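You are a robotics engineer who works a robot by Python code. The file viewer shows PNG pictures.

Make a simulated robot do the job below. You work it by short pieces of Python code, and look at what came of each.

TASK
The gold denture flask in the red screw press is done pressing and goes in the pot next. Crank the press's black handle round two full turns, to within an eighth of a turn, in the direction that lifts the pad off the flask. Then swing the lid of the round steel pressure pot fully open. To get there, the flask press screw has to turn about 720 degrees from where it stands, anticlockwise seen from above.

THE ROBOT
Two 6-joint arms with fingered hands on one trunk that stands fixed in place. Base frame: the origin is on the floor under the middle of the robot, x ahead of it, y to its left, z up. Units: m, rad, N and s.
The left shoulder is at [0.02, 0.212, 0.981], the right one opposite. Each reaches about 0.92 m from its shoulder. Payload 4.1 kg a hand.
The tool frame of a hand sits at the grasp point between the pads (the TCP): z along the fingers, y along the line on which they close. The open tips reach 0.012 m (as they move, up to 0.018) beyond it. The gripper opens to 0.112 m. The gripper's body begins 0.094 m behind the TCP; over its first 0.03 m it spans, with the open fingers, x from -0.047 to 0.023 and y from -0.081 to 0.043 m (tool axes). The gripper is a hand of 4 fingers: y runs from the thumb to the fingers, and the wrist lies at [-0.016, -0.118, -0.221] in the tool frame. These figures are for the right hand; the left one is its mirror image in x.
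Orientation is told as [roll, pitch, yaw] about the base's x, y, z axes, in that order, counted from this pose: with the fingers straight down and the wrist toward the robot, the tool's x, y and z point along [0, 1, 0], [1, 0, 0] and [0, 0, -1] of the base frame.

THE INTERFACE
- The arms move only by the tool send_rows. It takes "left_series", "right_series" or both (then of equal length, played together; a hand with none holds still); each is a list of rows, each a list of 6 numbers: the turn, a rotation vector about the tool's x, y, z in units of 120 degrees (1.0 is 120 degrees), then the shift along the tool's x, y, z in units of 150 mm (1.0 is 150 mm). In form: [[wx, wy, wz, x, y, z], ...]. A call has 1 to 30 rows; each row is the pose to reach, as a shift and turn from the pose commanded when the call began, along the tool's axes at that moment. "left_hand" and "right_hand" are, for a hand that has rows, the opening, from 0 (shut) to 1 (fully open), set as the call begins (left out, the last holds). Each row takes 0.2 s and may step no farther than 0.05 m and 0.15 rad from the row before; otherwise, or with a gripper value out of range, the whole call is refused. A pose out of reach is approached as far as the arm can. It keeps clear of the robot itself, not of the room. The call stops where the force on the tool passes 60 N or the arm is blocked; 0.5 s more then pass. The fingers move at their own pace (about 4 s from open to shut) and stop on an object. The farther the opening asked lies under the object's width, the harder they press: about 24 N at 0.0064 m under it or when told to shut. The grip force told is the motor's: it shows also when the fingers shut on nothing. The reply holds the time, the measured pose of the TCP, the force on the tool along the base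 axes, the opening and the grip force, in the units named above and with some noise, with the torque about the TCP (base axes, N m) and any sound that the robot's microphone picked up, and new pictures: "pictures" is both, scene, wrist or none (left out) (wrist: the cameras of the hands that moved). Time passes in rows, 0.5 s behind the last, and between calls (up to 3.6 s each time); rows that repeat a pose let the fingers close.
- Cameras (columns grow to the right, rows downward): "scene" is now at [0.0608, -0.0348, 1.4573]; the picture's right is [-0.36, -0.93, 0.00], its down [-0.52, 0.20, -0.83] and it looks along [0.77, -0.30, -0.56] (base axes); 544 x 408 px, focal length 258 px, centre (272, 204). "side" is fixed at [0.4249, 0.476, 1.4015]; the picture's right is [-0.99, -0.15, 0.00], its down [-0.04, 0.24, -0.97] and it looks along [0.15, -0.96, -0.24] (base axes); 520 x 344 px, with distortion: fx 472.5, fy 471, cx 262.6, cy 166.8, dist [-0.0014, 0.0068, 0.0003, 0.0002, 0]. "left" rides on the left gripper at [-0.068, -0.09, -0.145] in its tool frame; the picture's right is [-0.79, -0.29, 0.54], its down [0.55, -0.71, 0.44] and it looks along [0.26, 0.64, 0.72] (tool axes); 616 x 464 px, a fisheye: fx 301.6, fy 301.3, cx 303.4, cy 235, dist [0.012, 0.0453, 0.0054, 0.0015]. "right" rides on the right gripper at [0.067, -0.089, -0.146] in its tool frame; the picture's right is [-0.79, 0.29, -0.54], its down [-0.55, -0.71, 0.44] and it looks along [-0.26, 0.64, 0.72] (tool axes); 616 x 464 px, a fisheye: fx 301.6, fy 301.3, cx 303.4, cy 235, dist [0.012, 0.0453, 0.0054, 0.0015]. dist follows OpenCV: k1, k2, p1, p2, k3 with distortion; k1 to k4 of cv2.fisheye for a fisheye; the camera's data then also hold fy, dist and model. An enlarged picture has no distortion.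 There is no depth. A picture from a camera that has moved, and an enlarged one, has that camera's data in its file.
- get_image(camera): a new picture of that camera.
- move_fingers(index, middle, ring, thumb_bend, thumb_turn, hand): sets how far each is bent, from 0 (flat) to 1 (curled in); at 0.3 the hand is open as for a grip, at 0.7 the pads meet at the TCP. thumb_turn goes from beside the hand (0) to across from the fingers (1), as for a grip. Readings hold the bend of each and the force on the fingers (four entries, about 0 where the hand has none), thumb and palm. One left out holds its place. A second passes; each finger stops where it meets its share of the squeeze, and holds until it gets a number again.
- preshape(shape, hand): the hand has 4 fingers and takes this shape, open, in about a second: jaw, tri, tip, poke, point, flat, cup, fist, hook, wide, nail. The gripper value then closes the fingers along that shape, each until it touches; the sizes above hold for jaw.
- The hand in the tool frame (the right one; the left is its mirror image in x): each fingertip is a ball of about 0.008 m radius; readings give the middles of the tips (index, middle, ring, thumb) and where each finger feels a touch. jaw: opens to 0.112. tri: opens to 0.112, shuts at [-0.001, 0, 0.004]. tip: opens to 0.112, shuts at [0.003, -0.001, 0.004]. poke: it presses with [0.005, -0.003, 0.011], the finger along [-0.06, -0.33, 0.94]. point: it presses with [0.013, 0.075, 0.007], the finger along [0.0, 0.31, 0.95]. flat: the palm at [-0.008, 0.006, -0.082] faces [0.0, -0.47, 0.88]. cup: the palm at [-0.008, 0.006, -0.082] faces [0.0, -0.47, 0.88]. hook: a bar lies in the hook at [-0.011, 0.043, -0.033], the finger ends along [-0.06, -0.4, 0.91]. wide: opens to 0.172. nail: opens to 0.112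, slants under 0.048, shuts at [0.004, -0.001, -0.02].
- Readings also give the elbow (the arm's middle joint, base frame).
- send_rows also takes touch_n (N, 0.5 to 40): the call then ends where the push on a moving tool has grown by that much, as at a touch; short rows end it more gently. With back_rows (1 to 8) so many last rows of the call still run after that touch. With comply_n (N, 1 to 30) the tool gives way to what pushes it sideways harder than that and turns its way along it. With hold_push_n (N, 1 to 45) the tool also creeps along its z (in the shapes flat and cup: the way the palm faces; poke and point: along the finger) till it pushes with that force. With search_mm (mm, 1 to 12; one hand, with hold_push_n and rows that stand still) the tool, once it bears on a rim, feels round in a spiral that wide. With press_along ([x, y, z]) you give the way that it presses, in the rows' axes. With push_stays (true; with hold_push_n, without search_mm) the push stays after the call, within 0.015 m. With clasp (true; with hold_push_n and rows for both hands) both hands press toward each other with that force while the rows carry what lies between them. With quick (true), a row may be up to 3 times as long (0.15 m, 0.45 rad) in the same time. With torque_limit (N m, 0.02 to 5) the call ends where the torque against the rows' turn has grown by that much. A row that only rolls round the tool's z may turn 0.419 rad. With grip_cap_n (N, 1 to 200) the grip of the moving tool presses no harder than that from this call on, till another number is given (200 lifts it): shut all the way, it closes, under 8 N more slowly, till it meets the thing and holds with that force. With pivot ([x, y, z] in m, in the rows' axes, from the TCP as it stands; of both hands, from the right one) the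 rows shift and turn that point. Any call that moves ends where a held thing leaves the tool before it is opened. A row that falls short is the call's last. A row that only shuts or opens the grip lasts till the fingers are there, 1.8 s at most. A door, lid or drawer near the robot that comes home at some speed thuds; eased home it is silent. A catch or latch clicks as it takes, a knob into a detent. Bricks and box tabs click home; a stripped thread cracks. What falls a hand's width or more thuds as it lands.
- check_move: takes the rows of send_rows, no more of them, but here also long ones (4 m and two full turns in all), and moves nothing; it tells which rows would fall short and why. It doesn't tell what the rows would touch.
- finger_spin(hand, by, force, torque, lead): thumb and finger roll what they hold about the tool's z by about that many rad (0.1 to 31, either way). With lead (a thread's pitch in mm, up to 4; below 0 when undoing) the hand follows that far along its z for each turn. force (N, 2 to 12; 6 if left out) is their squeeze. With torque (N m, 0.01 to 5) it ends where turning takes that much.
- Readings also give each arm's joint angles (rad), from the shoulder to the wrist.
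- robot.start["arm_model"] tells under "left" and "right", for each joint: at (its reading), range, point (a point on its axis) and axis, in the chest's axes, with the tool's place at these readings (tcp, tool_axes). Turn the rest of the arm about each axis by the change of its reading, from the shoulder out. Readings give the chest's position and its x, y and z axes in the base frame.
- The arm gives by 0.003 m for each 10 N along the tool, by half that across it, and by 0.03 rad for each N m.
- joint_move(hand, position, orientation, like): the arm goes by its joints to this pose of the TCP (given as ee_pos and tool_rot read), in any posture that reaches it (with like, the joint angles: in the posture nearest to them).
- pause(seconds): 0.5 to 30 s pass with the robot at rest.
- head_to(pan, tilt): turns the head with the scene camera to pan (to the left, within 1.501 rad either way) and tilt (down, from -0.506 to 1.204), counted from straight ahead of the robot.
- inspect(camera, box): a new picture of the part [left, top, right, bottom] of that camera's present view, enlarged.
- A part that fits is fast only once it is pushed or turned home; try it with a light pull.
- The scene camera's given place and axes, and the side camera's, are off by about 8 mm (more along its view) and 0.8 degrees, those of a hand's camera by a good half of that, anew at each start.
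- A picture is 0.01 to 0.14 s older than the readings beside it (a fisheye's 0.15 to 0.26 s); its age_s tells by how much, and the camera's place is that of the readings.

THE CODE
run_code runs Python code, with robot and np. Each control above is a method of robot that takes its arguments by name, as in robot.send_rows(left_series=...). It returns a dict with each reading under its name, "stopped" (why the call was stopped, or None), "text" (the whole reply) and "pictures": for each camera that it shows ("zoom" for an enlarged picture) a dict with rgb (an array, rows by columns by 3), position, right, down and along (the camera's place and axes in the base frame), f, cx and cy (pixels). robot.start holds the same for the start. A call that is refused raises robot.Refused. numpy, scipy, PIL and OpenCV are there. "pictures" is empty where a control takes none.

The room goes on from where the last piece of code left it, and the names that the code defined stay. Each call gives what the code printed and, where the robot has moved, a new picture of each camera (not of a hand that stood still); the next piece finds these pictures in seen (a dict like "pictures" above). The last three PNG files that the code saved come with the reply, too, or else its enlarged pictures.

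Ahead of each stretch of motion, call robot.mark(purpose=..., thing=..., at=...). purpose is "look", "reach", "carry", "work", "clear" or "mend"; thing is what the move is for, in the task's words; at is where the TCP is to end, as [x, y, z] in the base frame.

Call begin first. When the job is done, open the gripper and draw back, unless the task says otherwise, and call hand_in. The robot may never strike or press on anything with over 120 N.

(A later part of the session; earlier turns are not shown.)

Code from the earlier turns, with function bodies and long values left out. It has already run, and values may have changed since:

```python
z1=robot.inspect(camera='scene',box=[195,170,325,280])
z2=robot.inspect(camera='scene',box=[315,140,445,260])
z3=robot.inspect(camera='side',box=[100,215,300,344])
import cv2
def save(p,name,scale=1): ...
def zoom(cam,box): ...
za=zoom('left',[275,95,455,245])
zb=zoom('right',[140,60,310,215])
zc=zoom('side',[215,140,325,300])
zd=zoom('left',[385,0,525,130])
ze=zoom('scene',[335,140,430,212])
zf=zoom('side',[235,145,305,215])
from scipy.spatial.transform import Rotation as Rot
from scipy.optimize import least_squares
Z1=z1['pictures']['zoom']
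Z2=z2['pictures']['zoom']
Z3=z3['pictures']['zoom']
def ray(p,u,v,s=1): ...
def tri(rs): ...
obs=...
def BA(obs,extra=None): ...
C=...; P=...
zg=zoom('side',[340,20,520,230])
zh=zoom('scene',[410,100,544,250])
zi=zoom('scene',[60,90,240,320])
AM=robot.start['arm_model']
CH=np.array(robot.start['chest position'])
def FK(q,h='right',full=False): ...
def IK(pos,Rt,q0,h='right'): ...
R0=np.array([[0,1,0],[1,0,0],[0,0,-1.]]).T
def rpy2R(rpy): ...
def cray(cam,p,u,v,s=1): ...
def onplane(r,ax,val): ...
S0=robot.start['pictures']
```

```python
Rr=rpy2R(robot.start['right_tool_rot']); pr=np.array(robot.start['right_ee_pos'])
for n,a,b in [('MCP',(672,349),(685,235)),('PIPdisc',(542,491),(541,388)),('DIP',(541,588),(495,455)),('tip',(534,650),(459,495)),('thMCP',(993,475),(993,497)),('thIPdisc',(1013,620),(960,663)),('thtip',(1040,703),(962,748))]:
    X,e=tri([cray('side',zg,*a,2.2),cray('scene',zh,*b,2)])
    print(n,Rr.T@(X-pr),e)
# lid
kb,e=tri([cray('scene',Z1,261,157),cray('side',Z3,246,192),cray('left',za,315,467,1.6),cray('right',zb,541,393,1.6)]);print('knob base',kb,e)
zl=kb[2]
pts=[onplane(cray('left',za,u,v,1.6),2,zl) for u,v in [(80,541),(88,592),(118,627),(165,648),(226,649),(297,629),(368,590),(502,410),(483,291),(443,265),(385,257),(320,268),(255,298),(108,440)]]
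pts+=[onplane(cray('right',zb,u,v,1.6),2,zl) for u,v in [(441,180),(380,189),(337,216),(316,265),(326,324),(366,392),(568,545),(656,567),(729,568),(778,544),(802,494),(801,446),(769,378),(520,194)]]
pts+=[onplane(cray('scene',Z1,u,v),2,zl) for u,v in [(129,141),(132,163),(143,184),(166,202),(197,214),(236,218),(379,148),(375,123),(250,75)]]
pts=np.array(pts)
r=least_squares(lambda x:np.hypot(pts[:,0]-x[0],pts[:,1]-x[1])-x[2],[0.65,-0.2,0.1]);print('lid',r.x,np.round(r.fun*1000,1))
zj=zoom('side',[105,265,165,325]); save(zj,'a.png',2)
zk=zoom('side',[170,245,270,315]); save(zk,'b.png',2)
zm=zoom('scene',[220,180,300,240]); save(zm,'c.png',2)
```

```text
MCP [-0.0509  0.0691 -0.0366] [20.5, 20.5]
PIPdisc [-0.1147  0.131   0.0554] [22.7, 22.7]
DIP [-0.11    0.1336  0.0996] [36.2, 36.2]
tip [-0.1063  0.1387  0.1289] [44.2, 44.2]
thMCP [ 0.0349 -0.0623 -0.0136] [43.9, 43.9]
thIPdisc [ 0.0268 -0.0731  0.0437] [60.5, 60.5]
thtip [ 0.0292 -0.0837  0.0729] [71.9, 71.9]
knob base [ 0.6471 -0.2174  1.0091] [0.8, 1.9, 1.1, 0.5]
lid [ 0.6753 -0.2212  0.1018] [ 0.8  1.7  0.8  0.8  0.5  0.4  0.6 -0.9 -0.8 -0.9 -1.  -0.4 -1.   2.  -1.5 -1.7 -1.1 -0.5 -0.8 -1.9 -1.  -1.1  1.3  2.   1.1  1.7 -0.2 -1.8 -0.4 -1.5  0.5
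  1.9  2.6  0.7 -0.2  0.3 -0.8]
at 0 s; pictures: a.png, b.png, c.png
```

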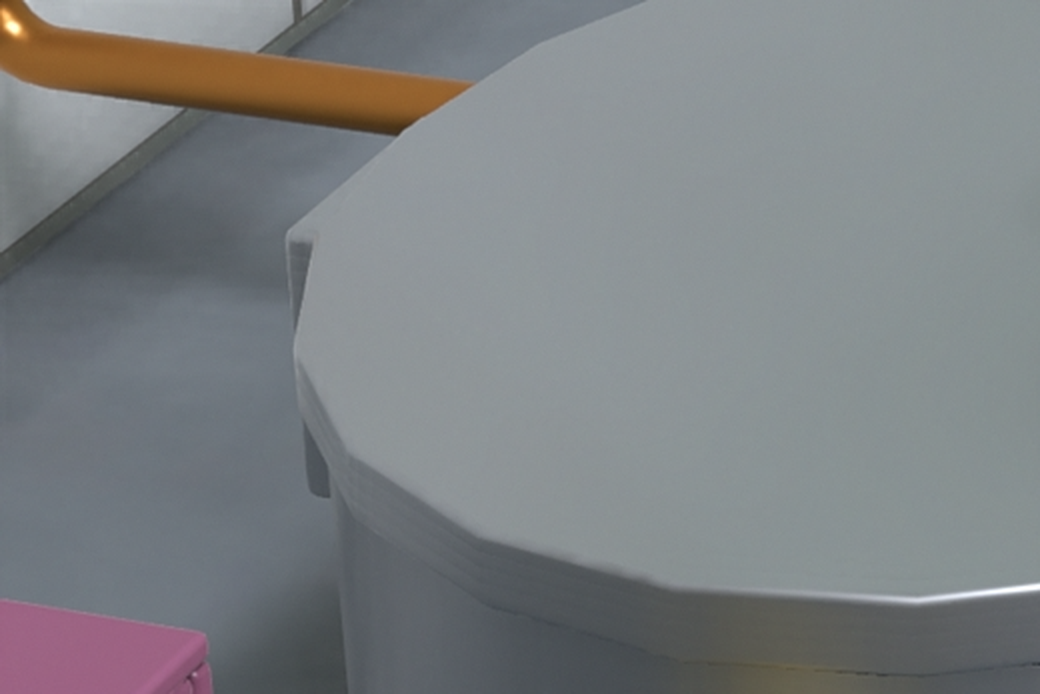

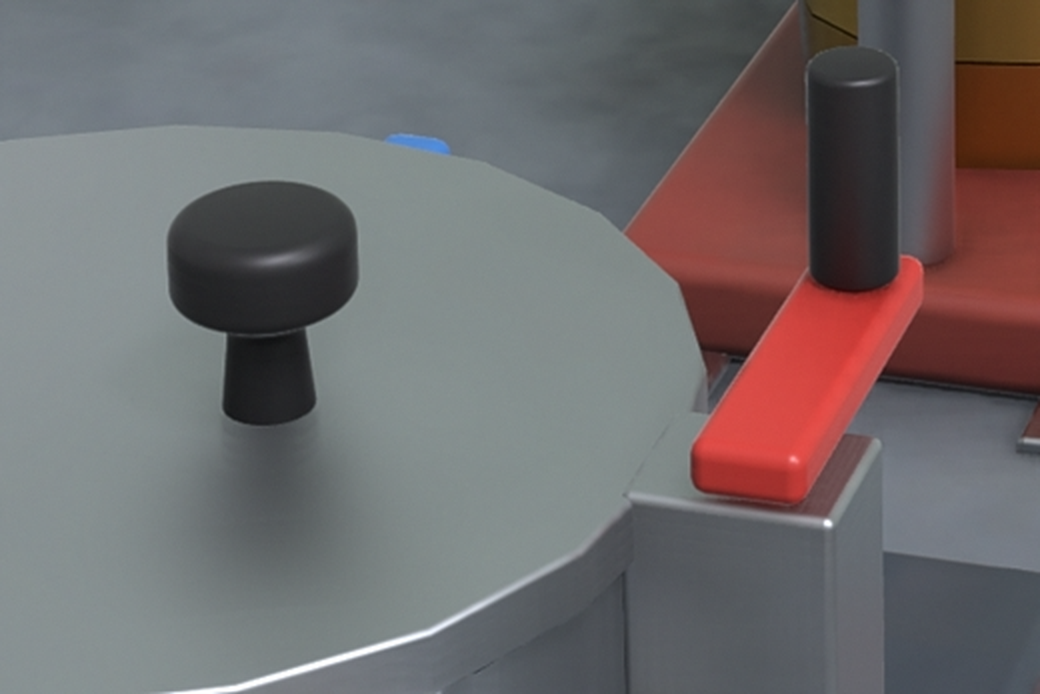

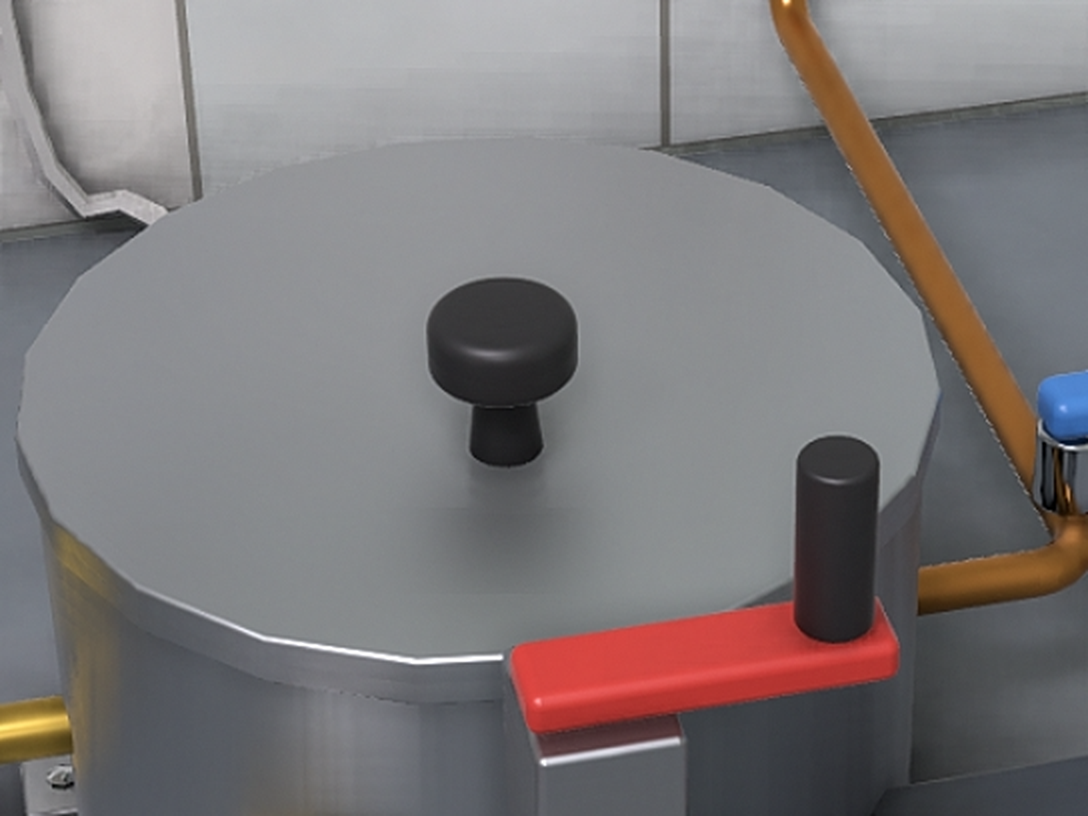

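```python
Rl=rpy2R(robot.start['left_tool_rot']); pl=np.array(robot.start['left_ee_pos'])
def intool(r,R,p,xv):
    o,d=r; return onplane((R.T@(o-p),R.T@d),0,xv)
for n,a,b,xv in [('MCP',(672,349),(685,235),0.014),('PIPdisc',(542,491),(541,388),0.024),('DIP',(541,588),(495,455),0.013),('tip',(534,650),(459,495),0.012),('thMCP',(993,475),(993,497),0.005),('thIPdisc',(1013,620),(960,663),0.012),('thtip',(1040,703),(962,748),0)]:
    print(n,intool(cray('side',zg,*a,2.2),Rl,pl,-xv),intool(cray('scene',zh,*b,2),Rr,pr,xv))
AX=np.array([0.573,-0.5915]); RC=0.1
def sweep(Rf,z=1.155,off=np.zeros(3)):
    q=np.array(robot.start['right_joint angles']); Q=[];E=[]
    for th in np.radians(np.arange(83,83+360,20)):
        p=np.r_[AX+RC*np.array([np.cos(th),np.sin(th)]),z]
        q,e=IK(p-Rf@off,Rf,q);Q.append(q);E.append(e)
    Q=np.array(Q);return max(E),Q.min(0),Q.max(0)
for a in [0,20,30,35,40,50]:
    Rf=Rot.from_euler('z',-34,degrees=True).as_matrix()@Rot.from_euler('y',-a,degrees=True).as_matrix()@R0
    print('pitch',a,*sweep(Rf))
Rside=np.array([[0,0,1.],[0,-1,0],[1,0,0]]).T
for b in [0,10,25,40]:
  for yaw in [-10,15,40]:
    Rf=Rot.from_euler('z',yaw,degrees=True).as_matrix()@Rot.from_euler('y',b,degrees=True).as_matrix()@Rside
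    print('side',b,yaw,*sweep(Rf,1.16,np.array([-0.02,0.02,-0.055])))
```

```text
MCP [-0.014   0.0443 -0.0755] [ 0.014   0.0345 -0.079 ]
PIPdisc [-0.024   0.0853 -0.0263] [ 0.024   0.0469 -0.0337]
DIP [-0.013   0.0798  0.0021] [ 0.013   0.0589 -0.0048]
tip [-0.012   0.0807  0.0223] [0.012  0.0652 0.0123]
thMCP [-0.005  -0.0452 -0.05  ] [ 0.005  -0.0432 -0.0465]
thIPdisc [-0.012  -0.0534 -0.0098] [ 0.012  -0.057  -0.0133]
thtip [ 0.     -0.0634  0.0083] [ 0.     -0.0622  0.0108]
pitch 0 0.062289666424291026 [ 0.0609  0.2056  0.      0.3017 -0.6645  1.0395 -0.0236] [ 0.4314  0.7688  0.      1.2384 -0.3478  1.3818  0.5342]
pitch 20 0.04316412305631118 [ 0.0534 -0.0281  0.      0.0349 -1.311   0.4102  0.0724] [ 0.4696  0.9165  0.      1.825  -0.396   1.3674  1.1934]
pitch 30 0.0037758128554290756 [ 0.1978 -0.087   0.      1.0088 -2.6065 -0.0174  0.4935] [ 0.7025  0.5182  0.      1.9979 -0.7695  0.4934  2.3095]
pitch 35 0.016791069765305026 [ 0.2501 -0.092   0.      1.2329 -2.8623 -0.0429  1.3257] [ 0.727   0.4572  0.      2.0203 -1.6001  0.4948  2.5766]
pitch 40 0.02701546866482989 [ 0.2929 -0.0955  0.      1.1777 -2.8623 -0.0179  2.0647] [ 0.7287  0.4371  0.      2.0478 -2.3242  0.5383  2.592 ]
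pitch 50 0.04536526273213091 [ 0.3502 -0.0819  0.      1.3058 -2.8623  0.2549  2.523 ] [ 0.6912  0.4328  0.      2.1373 -2.7774  0.7202  2.6116]
side 0 -10 1.0259296478324584e-08 [ 0.0197  0.1299  0.      0.9132  0.6205 -1.0213  0.1526] [ 0.4275  0.651   0.      1.8915  1.1038 -0.4852  0.7179]
side 0 15 2.0850474085703657e-09 [ 0.151   0.0373  0.      1.2091 -0.4911 -0.6775  0.8999] [ 0.6233  0.547   0.      2.071   0.3736 -0.3142  1.7116]
side 0 40 2.181701594409469e-08 [ 0.5181  0.1215  0.      0.5291  1.1982  0.568  -0.698 ] [0.9322 0.7147 0.     1.6631 1.8322 0.9811 0.1343]
side 10 -10 4.1500645419342105e-09 [ 0.0276  0.1017  0.      0.7923  0.9544 -0.9055 -0.4303] [ 0.4634  0.6507  0.      1.785   1.596  -0.3791  0.3036]
side 10 15 0.007609392477078433 [ 0.1528  0.0073  0.      1.0415 -0.5777 -0.4303 -1.1185] [0.6033 0.5503 0.     1.9685 2.263  0.0517 1.6983]
side 10 40 1.2086485139626116e-08 [ 0.4395  0.0882  0.      0.4361  0.8967  0.4463 -0.4947] [0.8755 0.7263 0.     1.6022 1.5214 0.9099 0.2943]
side 25 -10 4.503270547861309e-09 [ 0.0551  0.0977  0.      0.5532  1.4977 -0.8569 -1.1558] [ 0.5347  0.7161  0.      1.6089  2.1804 -0.4105 -0.3261]
side 25 15 0.01697950586723643 [ 0.2639  0.0081  0.      1.1452 -2.0399 -0.2533 -1.4145] [0.6015 0.5379 0.     1.7459 2.3867 0.2979 3.002 ]
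side 25 40 0.0013122528939400377 [ 0.2956  0.0555  0.      0.1117  0.4599  0.302  -0.1261] [0.7709 0.848  0.     1.5644 0.9692 1.047  0.527 ]
side 40 -10 0.0005780348830524866 [ 0.0305  0.0962  0.      0.4229 -1.6663  0.5898  1.9194] [ 0.4214  0.9032  0.      1.9084 -1.0313  0.9623  2.8748]
side 40 15 3.77230416166412e-09 [ 0.1664 -0.0084  0.      0.7272 -1.777   0.1381  1.2518] [ 0.508   0.6646  0.      1.9838 -0.4448  0.6138  2.6815]
side 40 40 0.011252089941555321 [ 0.2007  0.0416  0.      0.1603 -0.201   0.3063  0.1548] [0.6552 0.825  0.     1.6407 0.492  1.1333 0.9322]
at 0 s; pictures: none, as the robot has not moved
```

```python
at=np.array([0,0.6018,0.7987]); at/=np.linalg.norm(at)
xt=np.array([1.,0,0])
Rb=np.array([at,np.cross(xt,at),xt])   # rows: base x,y,z in tool coords
def Rhand(psi,b): return Rot.from_euler('z',psi,degrees=True).as_matrix()@Rot.from_euler('y',b,degrees=True).as_matrix()@Rb
G=np.array([-0.024,0.008,-0.067])
for b in [8,12]:
  for psi in [-15,-8,0,8]:
    Rf=Rhand(psi,b); q=np.array([0.45,0.3,0,1.2,1.2,0.6,0]);Q=[];E=[];EL=[]
    for th in np.radians(np.arange(83,83+361,15)):
        p=np.r_[AX+RC*np.array([np.cos(th),np.sin(th)]),1.158]
        q,e=IK(p-Rf@G,Rf,q);Q.append(q);E.append(e);EL.append(FK(q,full=True)[2][3])
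    Q=np.array(Q);print(b,psi,round(max(E),4),Q.min(0),Q.max(0),np.abs(np.diff(Q,axis=0)).max().round(2),np.min(EL,0),np.max(EL,0))
def proj(p,X,cam=None):
    X=np.atleast_2d(X).astype(float); o=np.array(p['position'],float); B=np.array([p['right'],p['down'],p['along']],float)
    if cam: o=o+C[cam][:3]; B=Rot.from_rotvec(C[cam][3:]).apply(B)
    c=(X-o)@B.T
    if p.get('model')=='fisheye':
        K=np.array([[p['f'],0,p['cx']],[0,p['fy'],p['cy']],[0,0,1]])
        return cv2.fisheye.distortPoints((c[:,:2]/c[:,2:])[None],K,np.array(p['dist']))[0]
    return np.c_[p['cx']+p['f']*c[:,0]/c[:,2],p['cy']+p.get('fy',p['f'])*c[:,1]/c[:,2]]
# mixer corners
print('mixer base',onplane(cray('scene',zi,604,645,2),2,0.885),onplane(cray('scene',zi,320,690,2),2,0.885))
zn=zoom('right',[40,0,220,120]); save(zn,'a.png',1.6)
zo=zoom('side',[400,0,520,110]); save(zo,'b.png',2)
save(S0['scene'],'c.png',2)
```

```text
8 -15 0.0 [ 0.2871  0.0691  0.      0.7225  0.5137 -0.0118 -1.252 ] [0.7641 0.6415 0.     1.7243 2.4591 0.4744 0.7188] 0.96 [ 0.0675 -0.437   1.1999] [ 0.2469 -0.3727  1.3134]
8 -8 0.0 [ 0.3564  0.0855  0.      0.5835  0.7483  0.1928 -0.6814] [0.7974 0.6875 0.     1.6457 1.8655 0.6349 0.4999] 0.27 [ 0.072  -0.4485  1.1828] [ 0.2503 -0.3755  1.3114]
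8 0 0.0 [ 0.4038  0.1132  0.      0.3105  0.7911  0.3738 -0.403 ] [0.834  0.794  0.     1.5765 1.554  0.8307 0.5138] 0.15 [ 0.0796 -0.4631  1.144 ] [ 0.264  -0.3808  1.3068]
8 8 0.0097 [ 0.4446  0.1534  0.      0.0472  0.7864  0.5579 -0.2836] [0.8647 0.9183 0.     1.4978 1.4023 1.1318 0.5777] 0.39 [ 0.0896 -0.4807  1.1045] [ 0.2885 -0.389   1.2997]
12 -15 0.0094 [ 0.2177  0.0359  0.      1.1056 -1.4665 -0.439  -0.8155] [0.7075 0.591  0.     1.9468 2.0356 0.0946 2.6628] 0.69 [ 0.0643 -0.4383  1.209 ] [ 0.2352 -0.3545  1.3213]
12 -8 0.0 [ 0.2865  0.0777  0.      0.5275  0.5339  0.1145 -0.3102] [0.7592 0.7067 0.     1.6063 1.4961 0.6279 0.6917] 0.26 [ 0.072  -0.4446  1.179 ] [ 0.2566 -0.3705  1.3136]
12 0 0.0008 [ 0.3577  0.105   0.      0.0879  0.6059  0.3282 -0.1835] [0.8029 0.8915 0.     1.5468 1.3275 0.9365 0.7082] 0.25 [ 0.0795 -0.4601  1.1165] [ 0.2861 -0.3762  1.309 ]
12 8 0.0135 [ 0.4103  0.1452  0.      0.059   0.6659  0.5334 -0.1367] [0.838  0.9048 0.     1.4715 1.2451 1.144  0.6522] 0.42 [ 0.0897 -0.4772  1.1115] [ 0.2956 -0.3844  1.302 ]
mixer base [0.6276 0.0512 0.885 ] [0.6577 0.2537 0.885 ]
at 0 s; pictures: a.png, b.png, c.png
```

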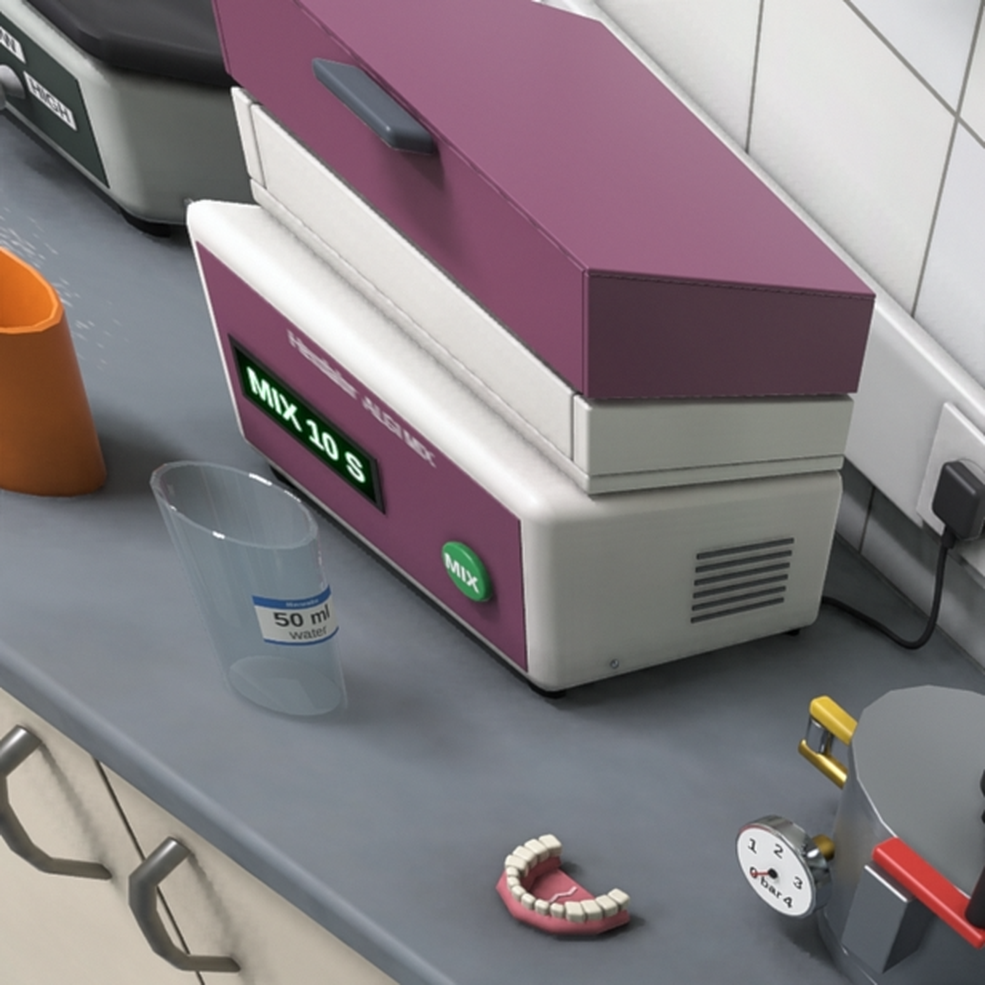

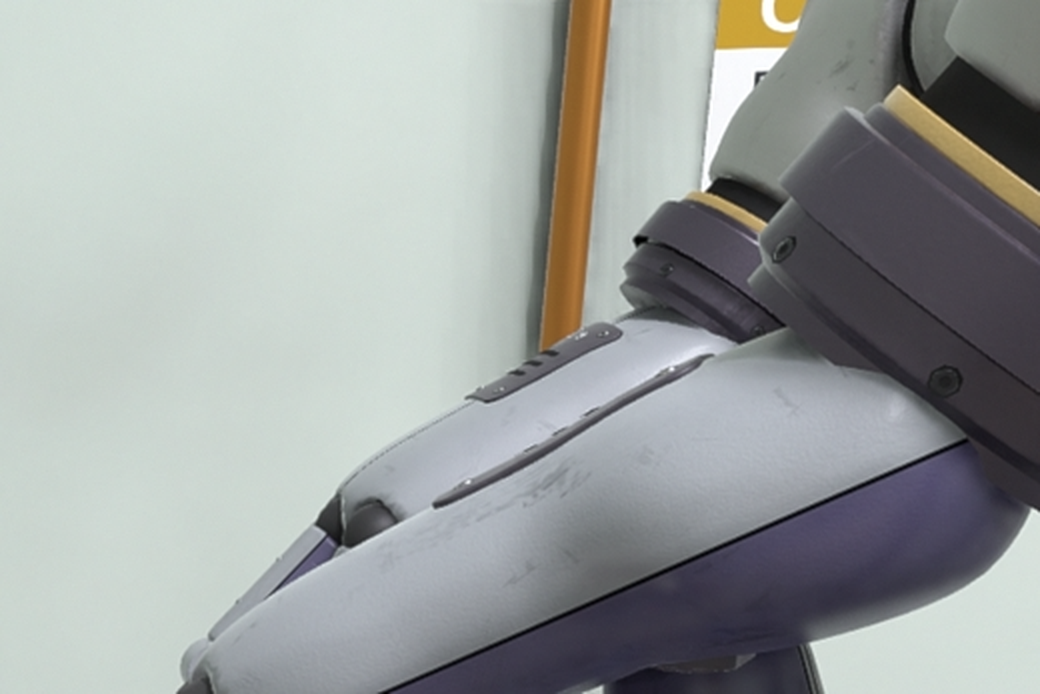

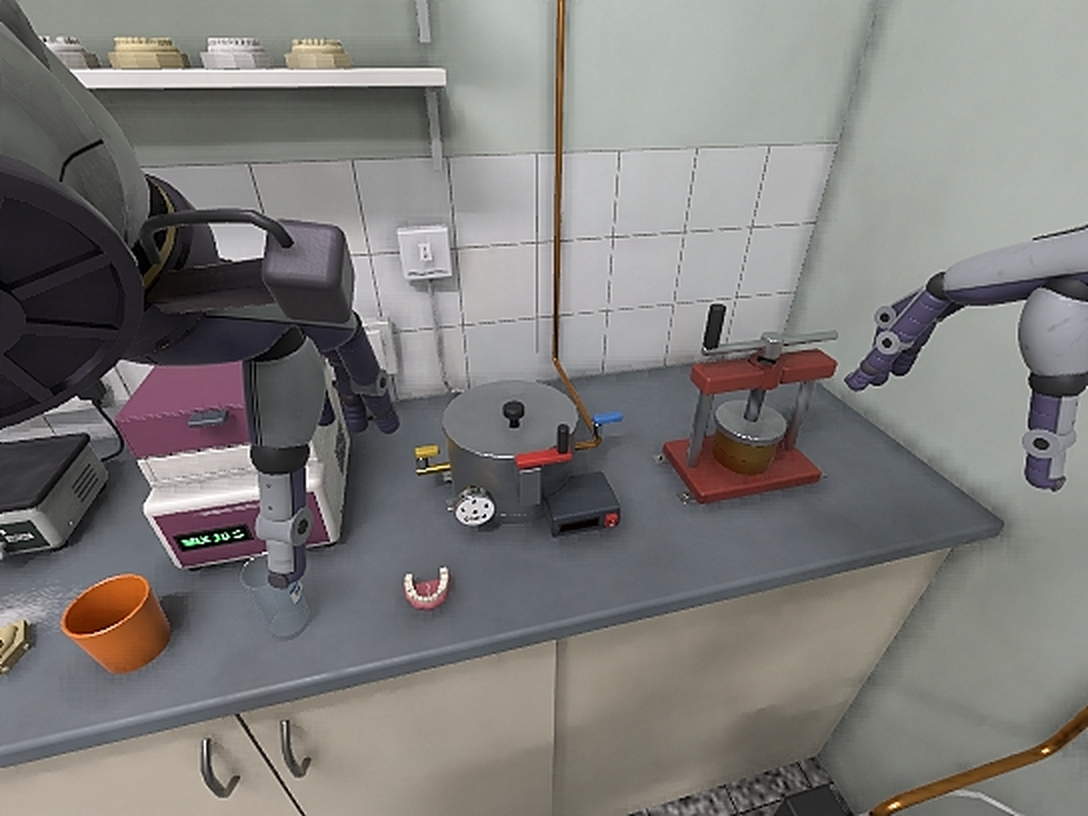

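```python
cmd={'right':(np.array([0.2357,-0.4126,1.2500]),R0.copy()),'left':(np.array([0.3205,-0.006,1.2497]),rpy2R([0,0,-0.421]))}
last=robot.start
def rows_for(h,poses,base=None):
    p0,Rc=base or cmd[h]
    return [[float(v) for v in np.r_[Rot.from_matrix(Rc.T@R).as_rotvec()/np.radians(120),Rc.T@(p-p0)/0.15]] for p,R in poses]
def steps(h,poses):
    pp=[cmd[h]]+list(poses)
    return (round(max(np.linalg.norm(b[0]-a[0]) for a,b in zip(pp,pp[1:])),4),round(max(Rot.from_matrix(a[1].T@b[1]).magnitude() for a,b in zip(pp,pp[1:])),3))
def meas(h,r=None):
    r=r or last; return np.array(r[h+'_ee_pos']),rpy2R(r[h+'_tool_rot'])
def go(right=None,left=None,**kw):
    global last
    a={}
    if right: a['right_series']=rows_for('right',right)
    if left: a['left_series']=rows_for('left',left)
    r=robot.send_rows(**a,**kw); last=r
    for h,ps in(('right',right),('left',left)):
        if ps: cmd[h]=meas(h,r) if (r['stopped'] or 'comply_n' in kw or 'hold_push_n' in kw) else ps[-1]
    return r
def show(r,h):
    print('\n'.join(l for l in r['text'].split('\n') if not l.startswith(('left' if h=='right' else 'right','chest','head'))))
def ease(n): 
    t=np.arange(1,n+1)/n; return 0.5*t+0.5*(3*t**2-2*t**3) if False else (3*t**2-2*t**3)
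H0=P['h_top'][:2].copy()
Rg=Rhand(-5,8)
pg=np.r_[H0,1.158]-Rg@G
ppre=pg+np.array([-0.02,-0.035,0.03])
q0=np.array(robot.start['right_joint angles'])
q1,e=IK(ppre,Rg,np.array([0.7,0.2,0,1.4,1.2,0.4,0]));print(q1,e,pg,ppre)
n=22
path=[]
d0=cmd['right'][0]-FK(q0)[0]
for s in ease(n):
    p,R=FK(q0+(q1-q0)*s); path.append((p+d0*(1-s),R))
path[-1]=(ppre,Rg)
print(steps('right',path))
hp=np.array([[x,y,z] for x in(-0.04,-0.015,0.012) for y,z in[(0.064,0),(0.07,-0.04),(0.034,-0.083),(0,-0.1),(-0.04,-0.12)]])
for p,R in path:
    W=p+hp@R.T
    print(p,Rot.from_matrix(R@R0.T).as_euler('xyz'),'low',W[:,2].min().round(3),'dist handle',np.linalg.norm(W[:,:2]-H0,axis=1).min().round(3))
print(robot.check_move(right_series=rows_for('right',path))['text'])
```

```text
[ 0.4506  0.2237  0.      1.3572  1.2868  0.3328 -0.0845] 5.749985626382782e-14 [ 0.6405 -0.4502  1.175 ] [ 0.6205 -0.4852  1.205 ]
(np.float64(0.0313), 0.134)
[ 0.2383 -0.4104  1.2498] [ 0.0084 -0.0032  0.0016] low 1.25 dist handle 0.28
[ 0.2457 -0.4042  1.2492] [ 0.0314 -0.0102  0.0095] low 1.249 dist handle 0.274
[ 0.2573 -0.3945  1.2483] [ 0.0685 -0.022   0.0201] low 1.247 dist handle 0.264
[ 0.2728 -0.3821  1.2474] [ 0.1191 -0.039   0.0304] low 1.245 dist handle 0.252
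[ 0.2917 -0.3678  1.2468] [ 0.1824 -0.0613  0.0367] low 1.243 dist handle 0.238
[ 0.3134 -0.3527  1.2467] [ 0.2577 -0.0883  0.0352] low 1.242 dist handle 0.223
[ 0.3376 -0.3381  1.2473] [ 0.344  -0.1189  0.0221] low 1.242 dist handle 0.208
[ 0.3639 -0.3254  1.2488] [ 0.4404 -0.1509 -0.0057] low 1.242 dist handle 0.192
[ 0.392  -0.3158  1.2511] [ 0.5454 -0.1811 -0.0505] low 1.242 dist handle 0.175
[ 0.4212 -0.3107  1.2538] [ 0.6571 -0.206  -0.1128] low 1.243 dist handle 0.157
[ 0.4509 -0.3109  1.2563] [ 0.7728 -0.2219 -0.1917] low 1.243 dist handle 0.137
[ 0.4803 -0.317   1.2581] [ 0.8888 -0.2259 -0.2842] low 1.242 dist handle 0.115
[ 0.5084 -0.3289  1.2583] [ 1.0007 -0.2163 -0.3857] low 1.239 dist handle 0.091
[ 0.5343 -0.3459  1.2564] [ 1.1042 -0.1932 -0.491 ] low 1.234 dist handle 0.066
[ 0.5571 -0.3668  1.2522] [ 1.1958 -0.1586 -0.5951] low 1.226 dist handle 0.042
[ 0.5764 -0.3901  1.2458] [ 1.2731 -0.1157 -0.6938] low 1.215 dist handle 0.023
[ 0.5917 -0.4139  1.2376] [ 1.3355 -0.0687 -0.7836] low 1.203 dist handle 0.024
[ 0.6033 -0.4365  1.2286] [ 1.3834 -0.022  -0.862 ] low 1.191 dist handle 0.029
[ 0.6114 -0.4563  1.2196] [ 1.4181  0.0201 -0.9266] low 1.179 dist handle 0.043
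[ 0.6166 -0.4717  1.2121] [ 1.4413  0.0539 -0.9754] low 1.169 dist handle 0.056
[ 0.6195 -0.4817  1.2069] [ 1.4546  0.076  -1.0063] low 1.162 dist handle 0.064
[ 0.6205 -0.4852  1.205 ] [ 1.459   0.0838 -1.017 ] low 1.16 dist handle 0.066
every row is in reach
right fingertips at the last pose, as now bent (base frame): [[0.658, -0.537, 1.211], [0.656, -0.537, 1.188], [0.649, -0.539, 1.165], [0.588, -0.43, 1.21]]
at 0 s; pictures: scene, side
```

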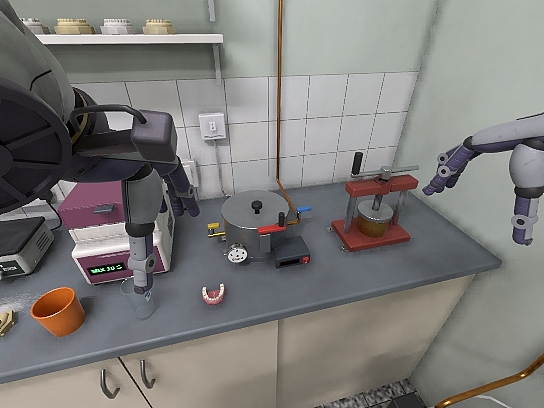

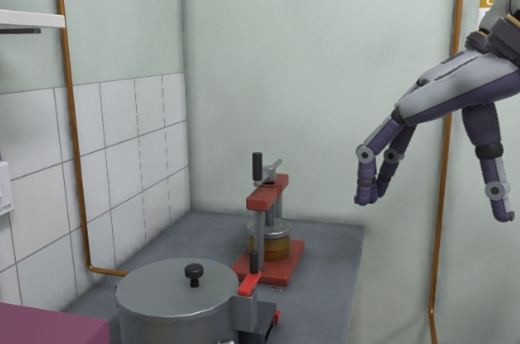

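```python
ppre=pg+np.array([-0.03,-0.04,0.035])
from scipy.spatial.transform import Slerp
def slerp(Ra,Rb_,s): return Ra@Rot.from_rotvec(Rot.from_matrix(Ra.T@Rb_).as_rotvec()*s).as_matrix()
n=24; path=[]; q=q0.copy()
p0=cmd['right'][0]
for i,s in enumerate(ease(n)):
    t=min(1,(i+1)/(n-2)); sr=3*t*t-2*t**3
    p=p0+(ppre-p0)*s+np.array([0,0,0.03])*4*s*(1-s)
    path.append((p,slerp(R0,Rg,sr)))
print(steps('right',path))
for p,R in path:
    W=p+hp@R.T; q,e=IK(p,R,q)
    print(p,q,round(e,4),'low',W[:,2].min().round(3),'dist',np.linalg.norm(W[:,:2]-H0,axis=1).min().round(3))
print(robot.check_move(right_series=rows_for('right',path))['text'])
```

```text
(np.float64(0.024), 0.12)
[ 0.2376 -0.413   1.2504] [-0.2154 -0.4521  0.      1.5328 -0.4068  1.4525  0.0247] 0.0 low 1.25 dist 0.28
[ 0.2431 -0.4141  1.2515] [-0.1712 -0.4401  0.      1.5158 -0.3715  1.4304  0.0116] 0.0 low 1.251 dist 0.276
[ 0.2518 -0.4159  1.2532] [-0.1057 -0.4212  0.      1.4899 -0.3159  1.3989 -0.0061] 0.0 low 1.253 dist 0.268
[ 0.2635 -0.4183  1.2553] [-0.0268 -0.3966  0.      1.4582 -0.2435  1.3622 -0.024 ] 0.0 low 1.254 dist 0.258
[ 0.2777 -0.4213  1.2575] [ 0.0577 -0.3678  0.      1.4244 -0.1588  1.3232 -0.0375] 0.0 low 1.255 dist 0.247
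[ 0.2943 -0.4247  1.2596] [ 0.1414 -0.3366  0.      1.3924 -0.0668  1.2822 -0.0428] 0.0 low 1.256 dist 0.232
[ 0.3127 -0.4285  1.2614] [ 0.219  -0.3044  0.      1.3662  0.0278  1.2378 -0.0379] 0.0 low 1.256 dist 0.215
[ 0.3329 -0.4327  1.2627] [ 0.2873 -0.2727  0.      1.3489  0.1211  1.1874 -0.0226] 0.0 low 1.255 dist 0.196
[ 0.3543 -0.4371  1.2633] [ 0.3442 -0.2422  0.      1.342   0.2108  1.1289  0.0016] 0.0 low 1.253 dist 0.174
[ 0.3767 -0.4418  1.2631] [ 0.389  -0.2129  0.      1.3457  0.2958  1.0611  0.0317] 0.0 low 1.25 dist 0.152
[ 0.3997 -0.4465  1.262 ] [ 0.4221 -0.1844  0.      1.3583  0.3766  0.9844  0.0644] 0.0 low 1.245 dist 0.129
[ 0.4231 -0.4514  1.26  ] [ 0.4446 -0.1558  0.      1.3771  0.4548  0.9004  0.0961] 0.0 low 1.24 dist 0.107
[ 0.4464 -0.4562  1.257 ] [ 0.4582 -0.126   0.      1.3987  0.5325  0.8121  0.1231] 0.0 low 1.233 dist 0.086
[ 0.4695 -0.461   1.2532] [ 0.465  -0.0943  0.      1.4195  0.6125  0.7232  0.1418] 0.0 low 1.225 dist 0.066
[ 0.4919 -0.4656  1.2486] [ 0.4672 -0.06    0.      1.4365  0.6977  0.6379  0.1488] 0.0 low 1.217 dist 0.048
[ 0.5133 -0.4701  1.2434] [ 0.467  -0.0234  0.      1.4471  0.79    0.5602  0.1412] 0.0 low 1.209 dist 0.036
[ 0.5334 -0.4742  1.2378] [0.4664 0.015  0.     1.4504 0.8897 0.4939 0.1175] 0.0 low 1.2 dist 0.032
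[ 0.5519 -0.478   1.2321] [0.4665 0.0538 0.     1.4466 0.994  0.441  0.0793] 0.0 low 1.192 dist 0.037
[ 0.5684 -0.4815  1.2264] [0.4677 0.0915 0.     1.4369 1.0956 0.4021 0.0321] 0.0 low 1.184 dist 0.046
[ 0.5827 -0.4844  1.2212] [ 0.4692  0.1264  0.      1.423   1.1834  0.376  -0.0147] 0.0 low 1.177 dist 0.054
[ 0.5944 -0.4868  1.2166] [ 0.4698  0.1566  0.      1.4062  1.2442  0.3604 -0.0497] 0.0 low 1.172 dist 0.061
[ 0.6031 -0.4886  1.2131] [ 0.4682  0.1807  0.      1.3871  1.266   0.3534 -0.0624] 0.0 low 1.168 dist 0.068
[ 0.6086 -0.4898  1.2108] [ 0.466   0.1966  0.      1.3716  1.2651  0.3512 -0.0615] 0.0 low 1.166 dist 0.073
[ 0.6105 -0.4902  1.21  ] [ 0.4652  0.2021  0.      1.3662  1.2648  0.3504 -0.0611] 0.0 low 1.165 dist 0.074
every row is in reach
right fingertips at the last pose, as now bent (base frame): [[0.648, -0.542, 1.216], [0.646, -0.542, 1.193], [0.639, -0.544, 1.17], [0.578, -0.435, 1.215]]
at 0 s; pictures: scene, side
```

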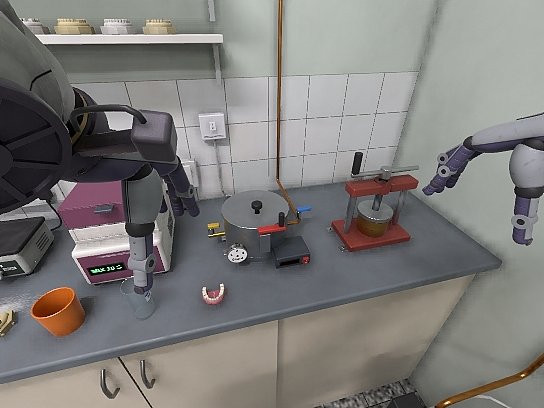

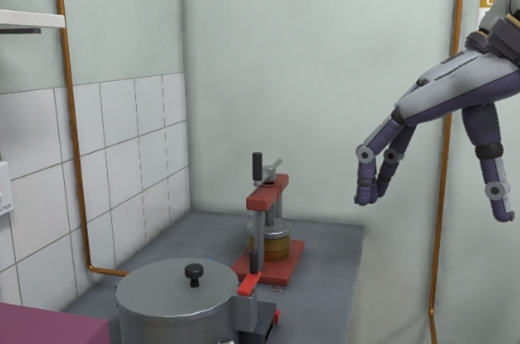

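```python
robot.mark(purpose='reach',thing="the press's black handle",at=[float(v) for v in pg])
r=robot.preshape(shape='hook',hand='right'); show(r,'right')
r=go(right=path,right_hand=1.0); show(r,'right')
za1=zoom('side',[215,110,345,215]); save(za1,'a.png',2)
zb1=zoom('scene',[325,110,445,205]); save(zb1,'b.png',2)
```

```text
time_s: 1.6
right_ee_pos: [0.2359, -0.4126, 1.2504]
right_tool_rot: [-0.001, 0.0, 0.0]
right_contact_force: [-0.6, 0.6, 0.3]
right_torque: [0.03, -0.01, 0.03]
right_gripper_width: 0.0401
right_grip_force: 0.0
right_shape: hook
right_bend: [0.44, 0.38, 0.43, 0.33, 0.16]
right_finger forces: [0.0, 0.0, 0.0, 0.0, 0.1, 0.0]
right_fingertips: [[0.0108, 0.0476, -0.0081], [-0.0116, 0.0542, 0.0002], [-0.0334, 0.0474, -0.0066], [0.0521, 0.0554, -0.046]]
right_joint angles: [-0.23, -0.463, 0.0, 1.548, -0.419, 1.457, 0.031]
right_elbow: [-0.108, -0.3622, 1.2981]
time_s: 6.9
right_ee_pos: [0.6093, -0.4905, 1.2087]
right_tool_rot: [1.457, 0.086, -1.02]
right_contact_force: [-0.1, 0.2, -0.7]
right_torque: [0.02, 0.0, 0.02]
right_gripper_width: 0.0401
right_grip_force: 0.0
right_shape: hook
right_bend: [0.46, 0.4, 0.45, 0.76, 0.13]
right_finger forces: [0.1, 0.0, 0.0, 0.0, 0.0, 0.0]
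right_fingertips: [[0.011, 0.0463, -0.0067], [-0.0114, 0.0498, 0.0001], [-0.0315, 0.0445, -0.0066], [0.0537, 0.0531, -0.0464]]
right_joint angles: [0.469, 0.201, 0.0, 1.375, 1.278, 0.349, -0.077]
right_elbow: [0.1175, -0.3805, 1.3004]
right joints allow a turn about the tool's z of: [0.0, 0.0]
at 7 s; pictures: scene, right, side, a.png, b.png
```

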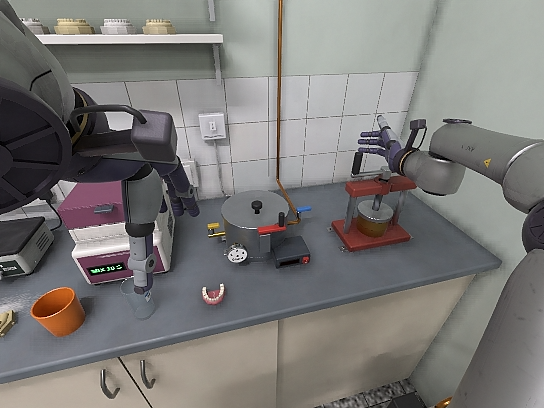

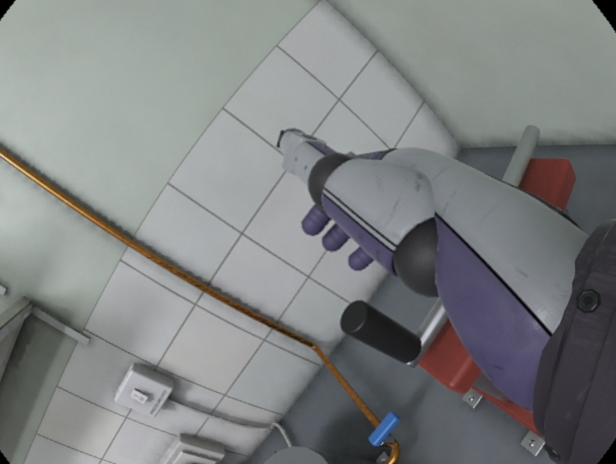

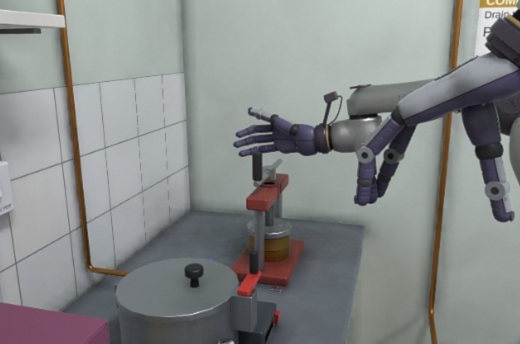

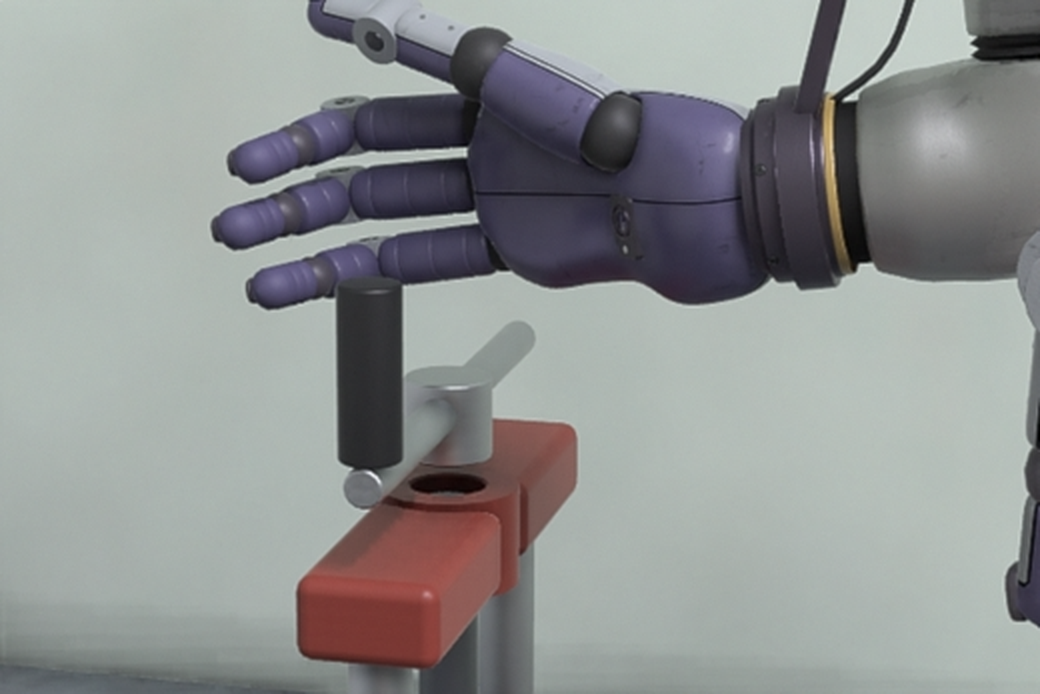

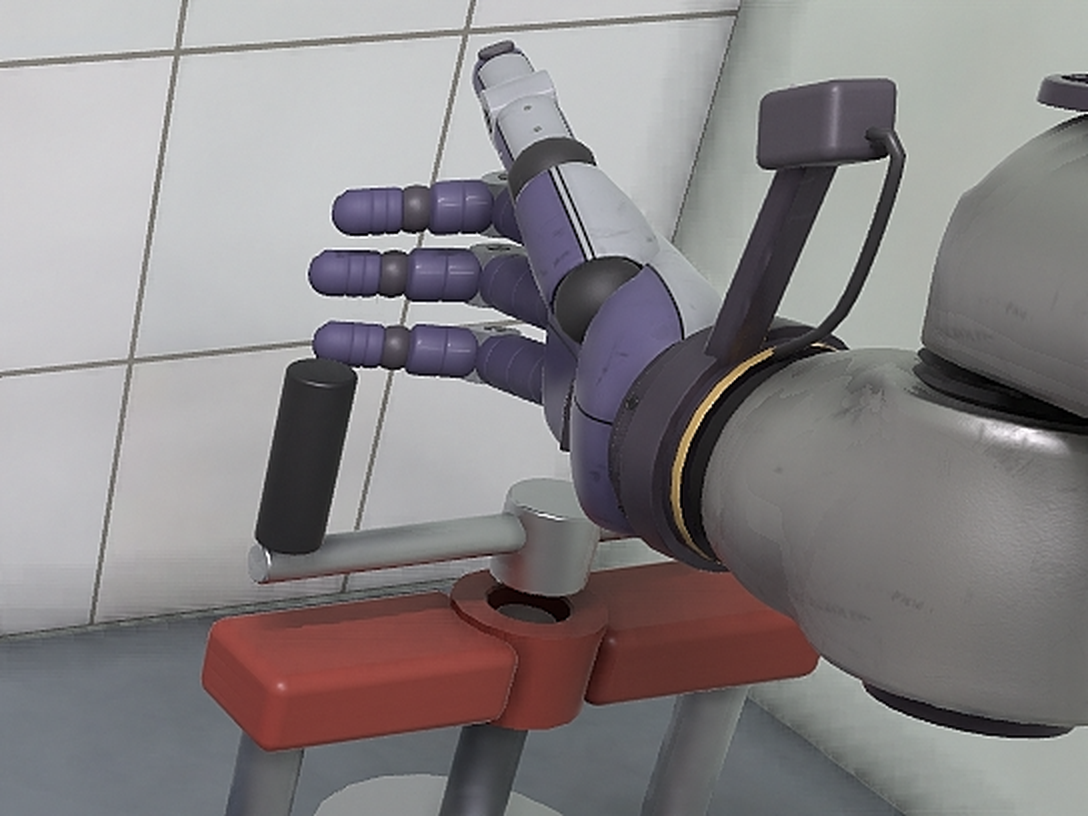

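```python
S1=seen; r1=last
zc1=zoom('right',[285,185,445,375]); save(zc1,'a.png',1.6)
zd1=zoom('right',[440,360,560,464]); save(zd1,'b.png',1.6)
ze1=zoom('side',[290,75,420,175]); save(ze1,'c.png',2)
```

```text
at 7 s; pictures: a.png, b.png, c.png
```

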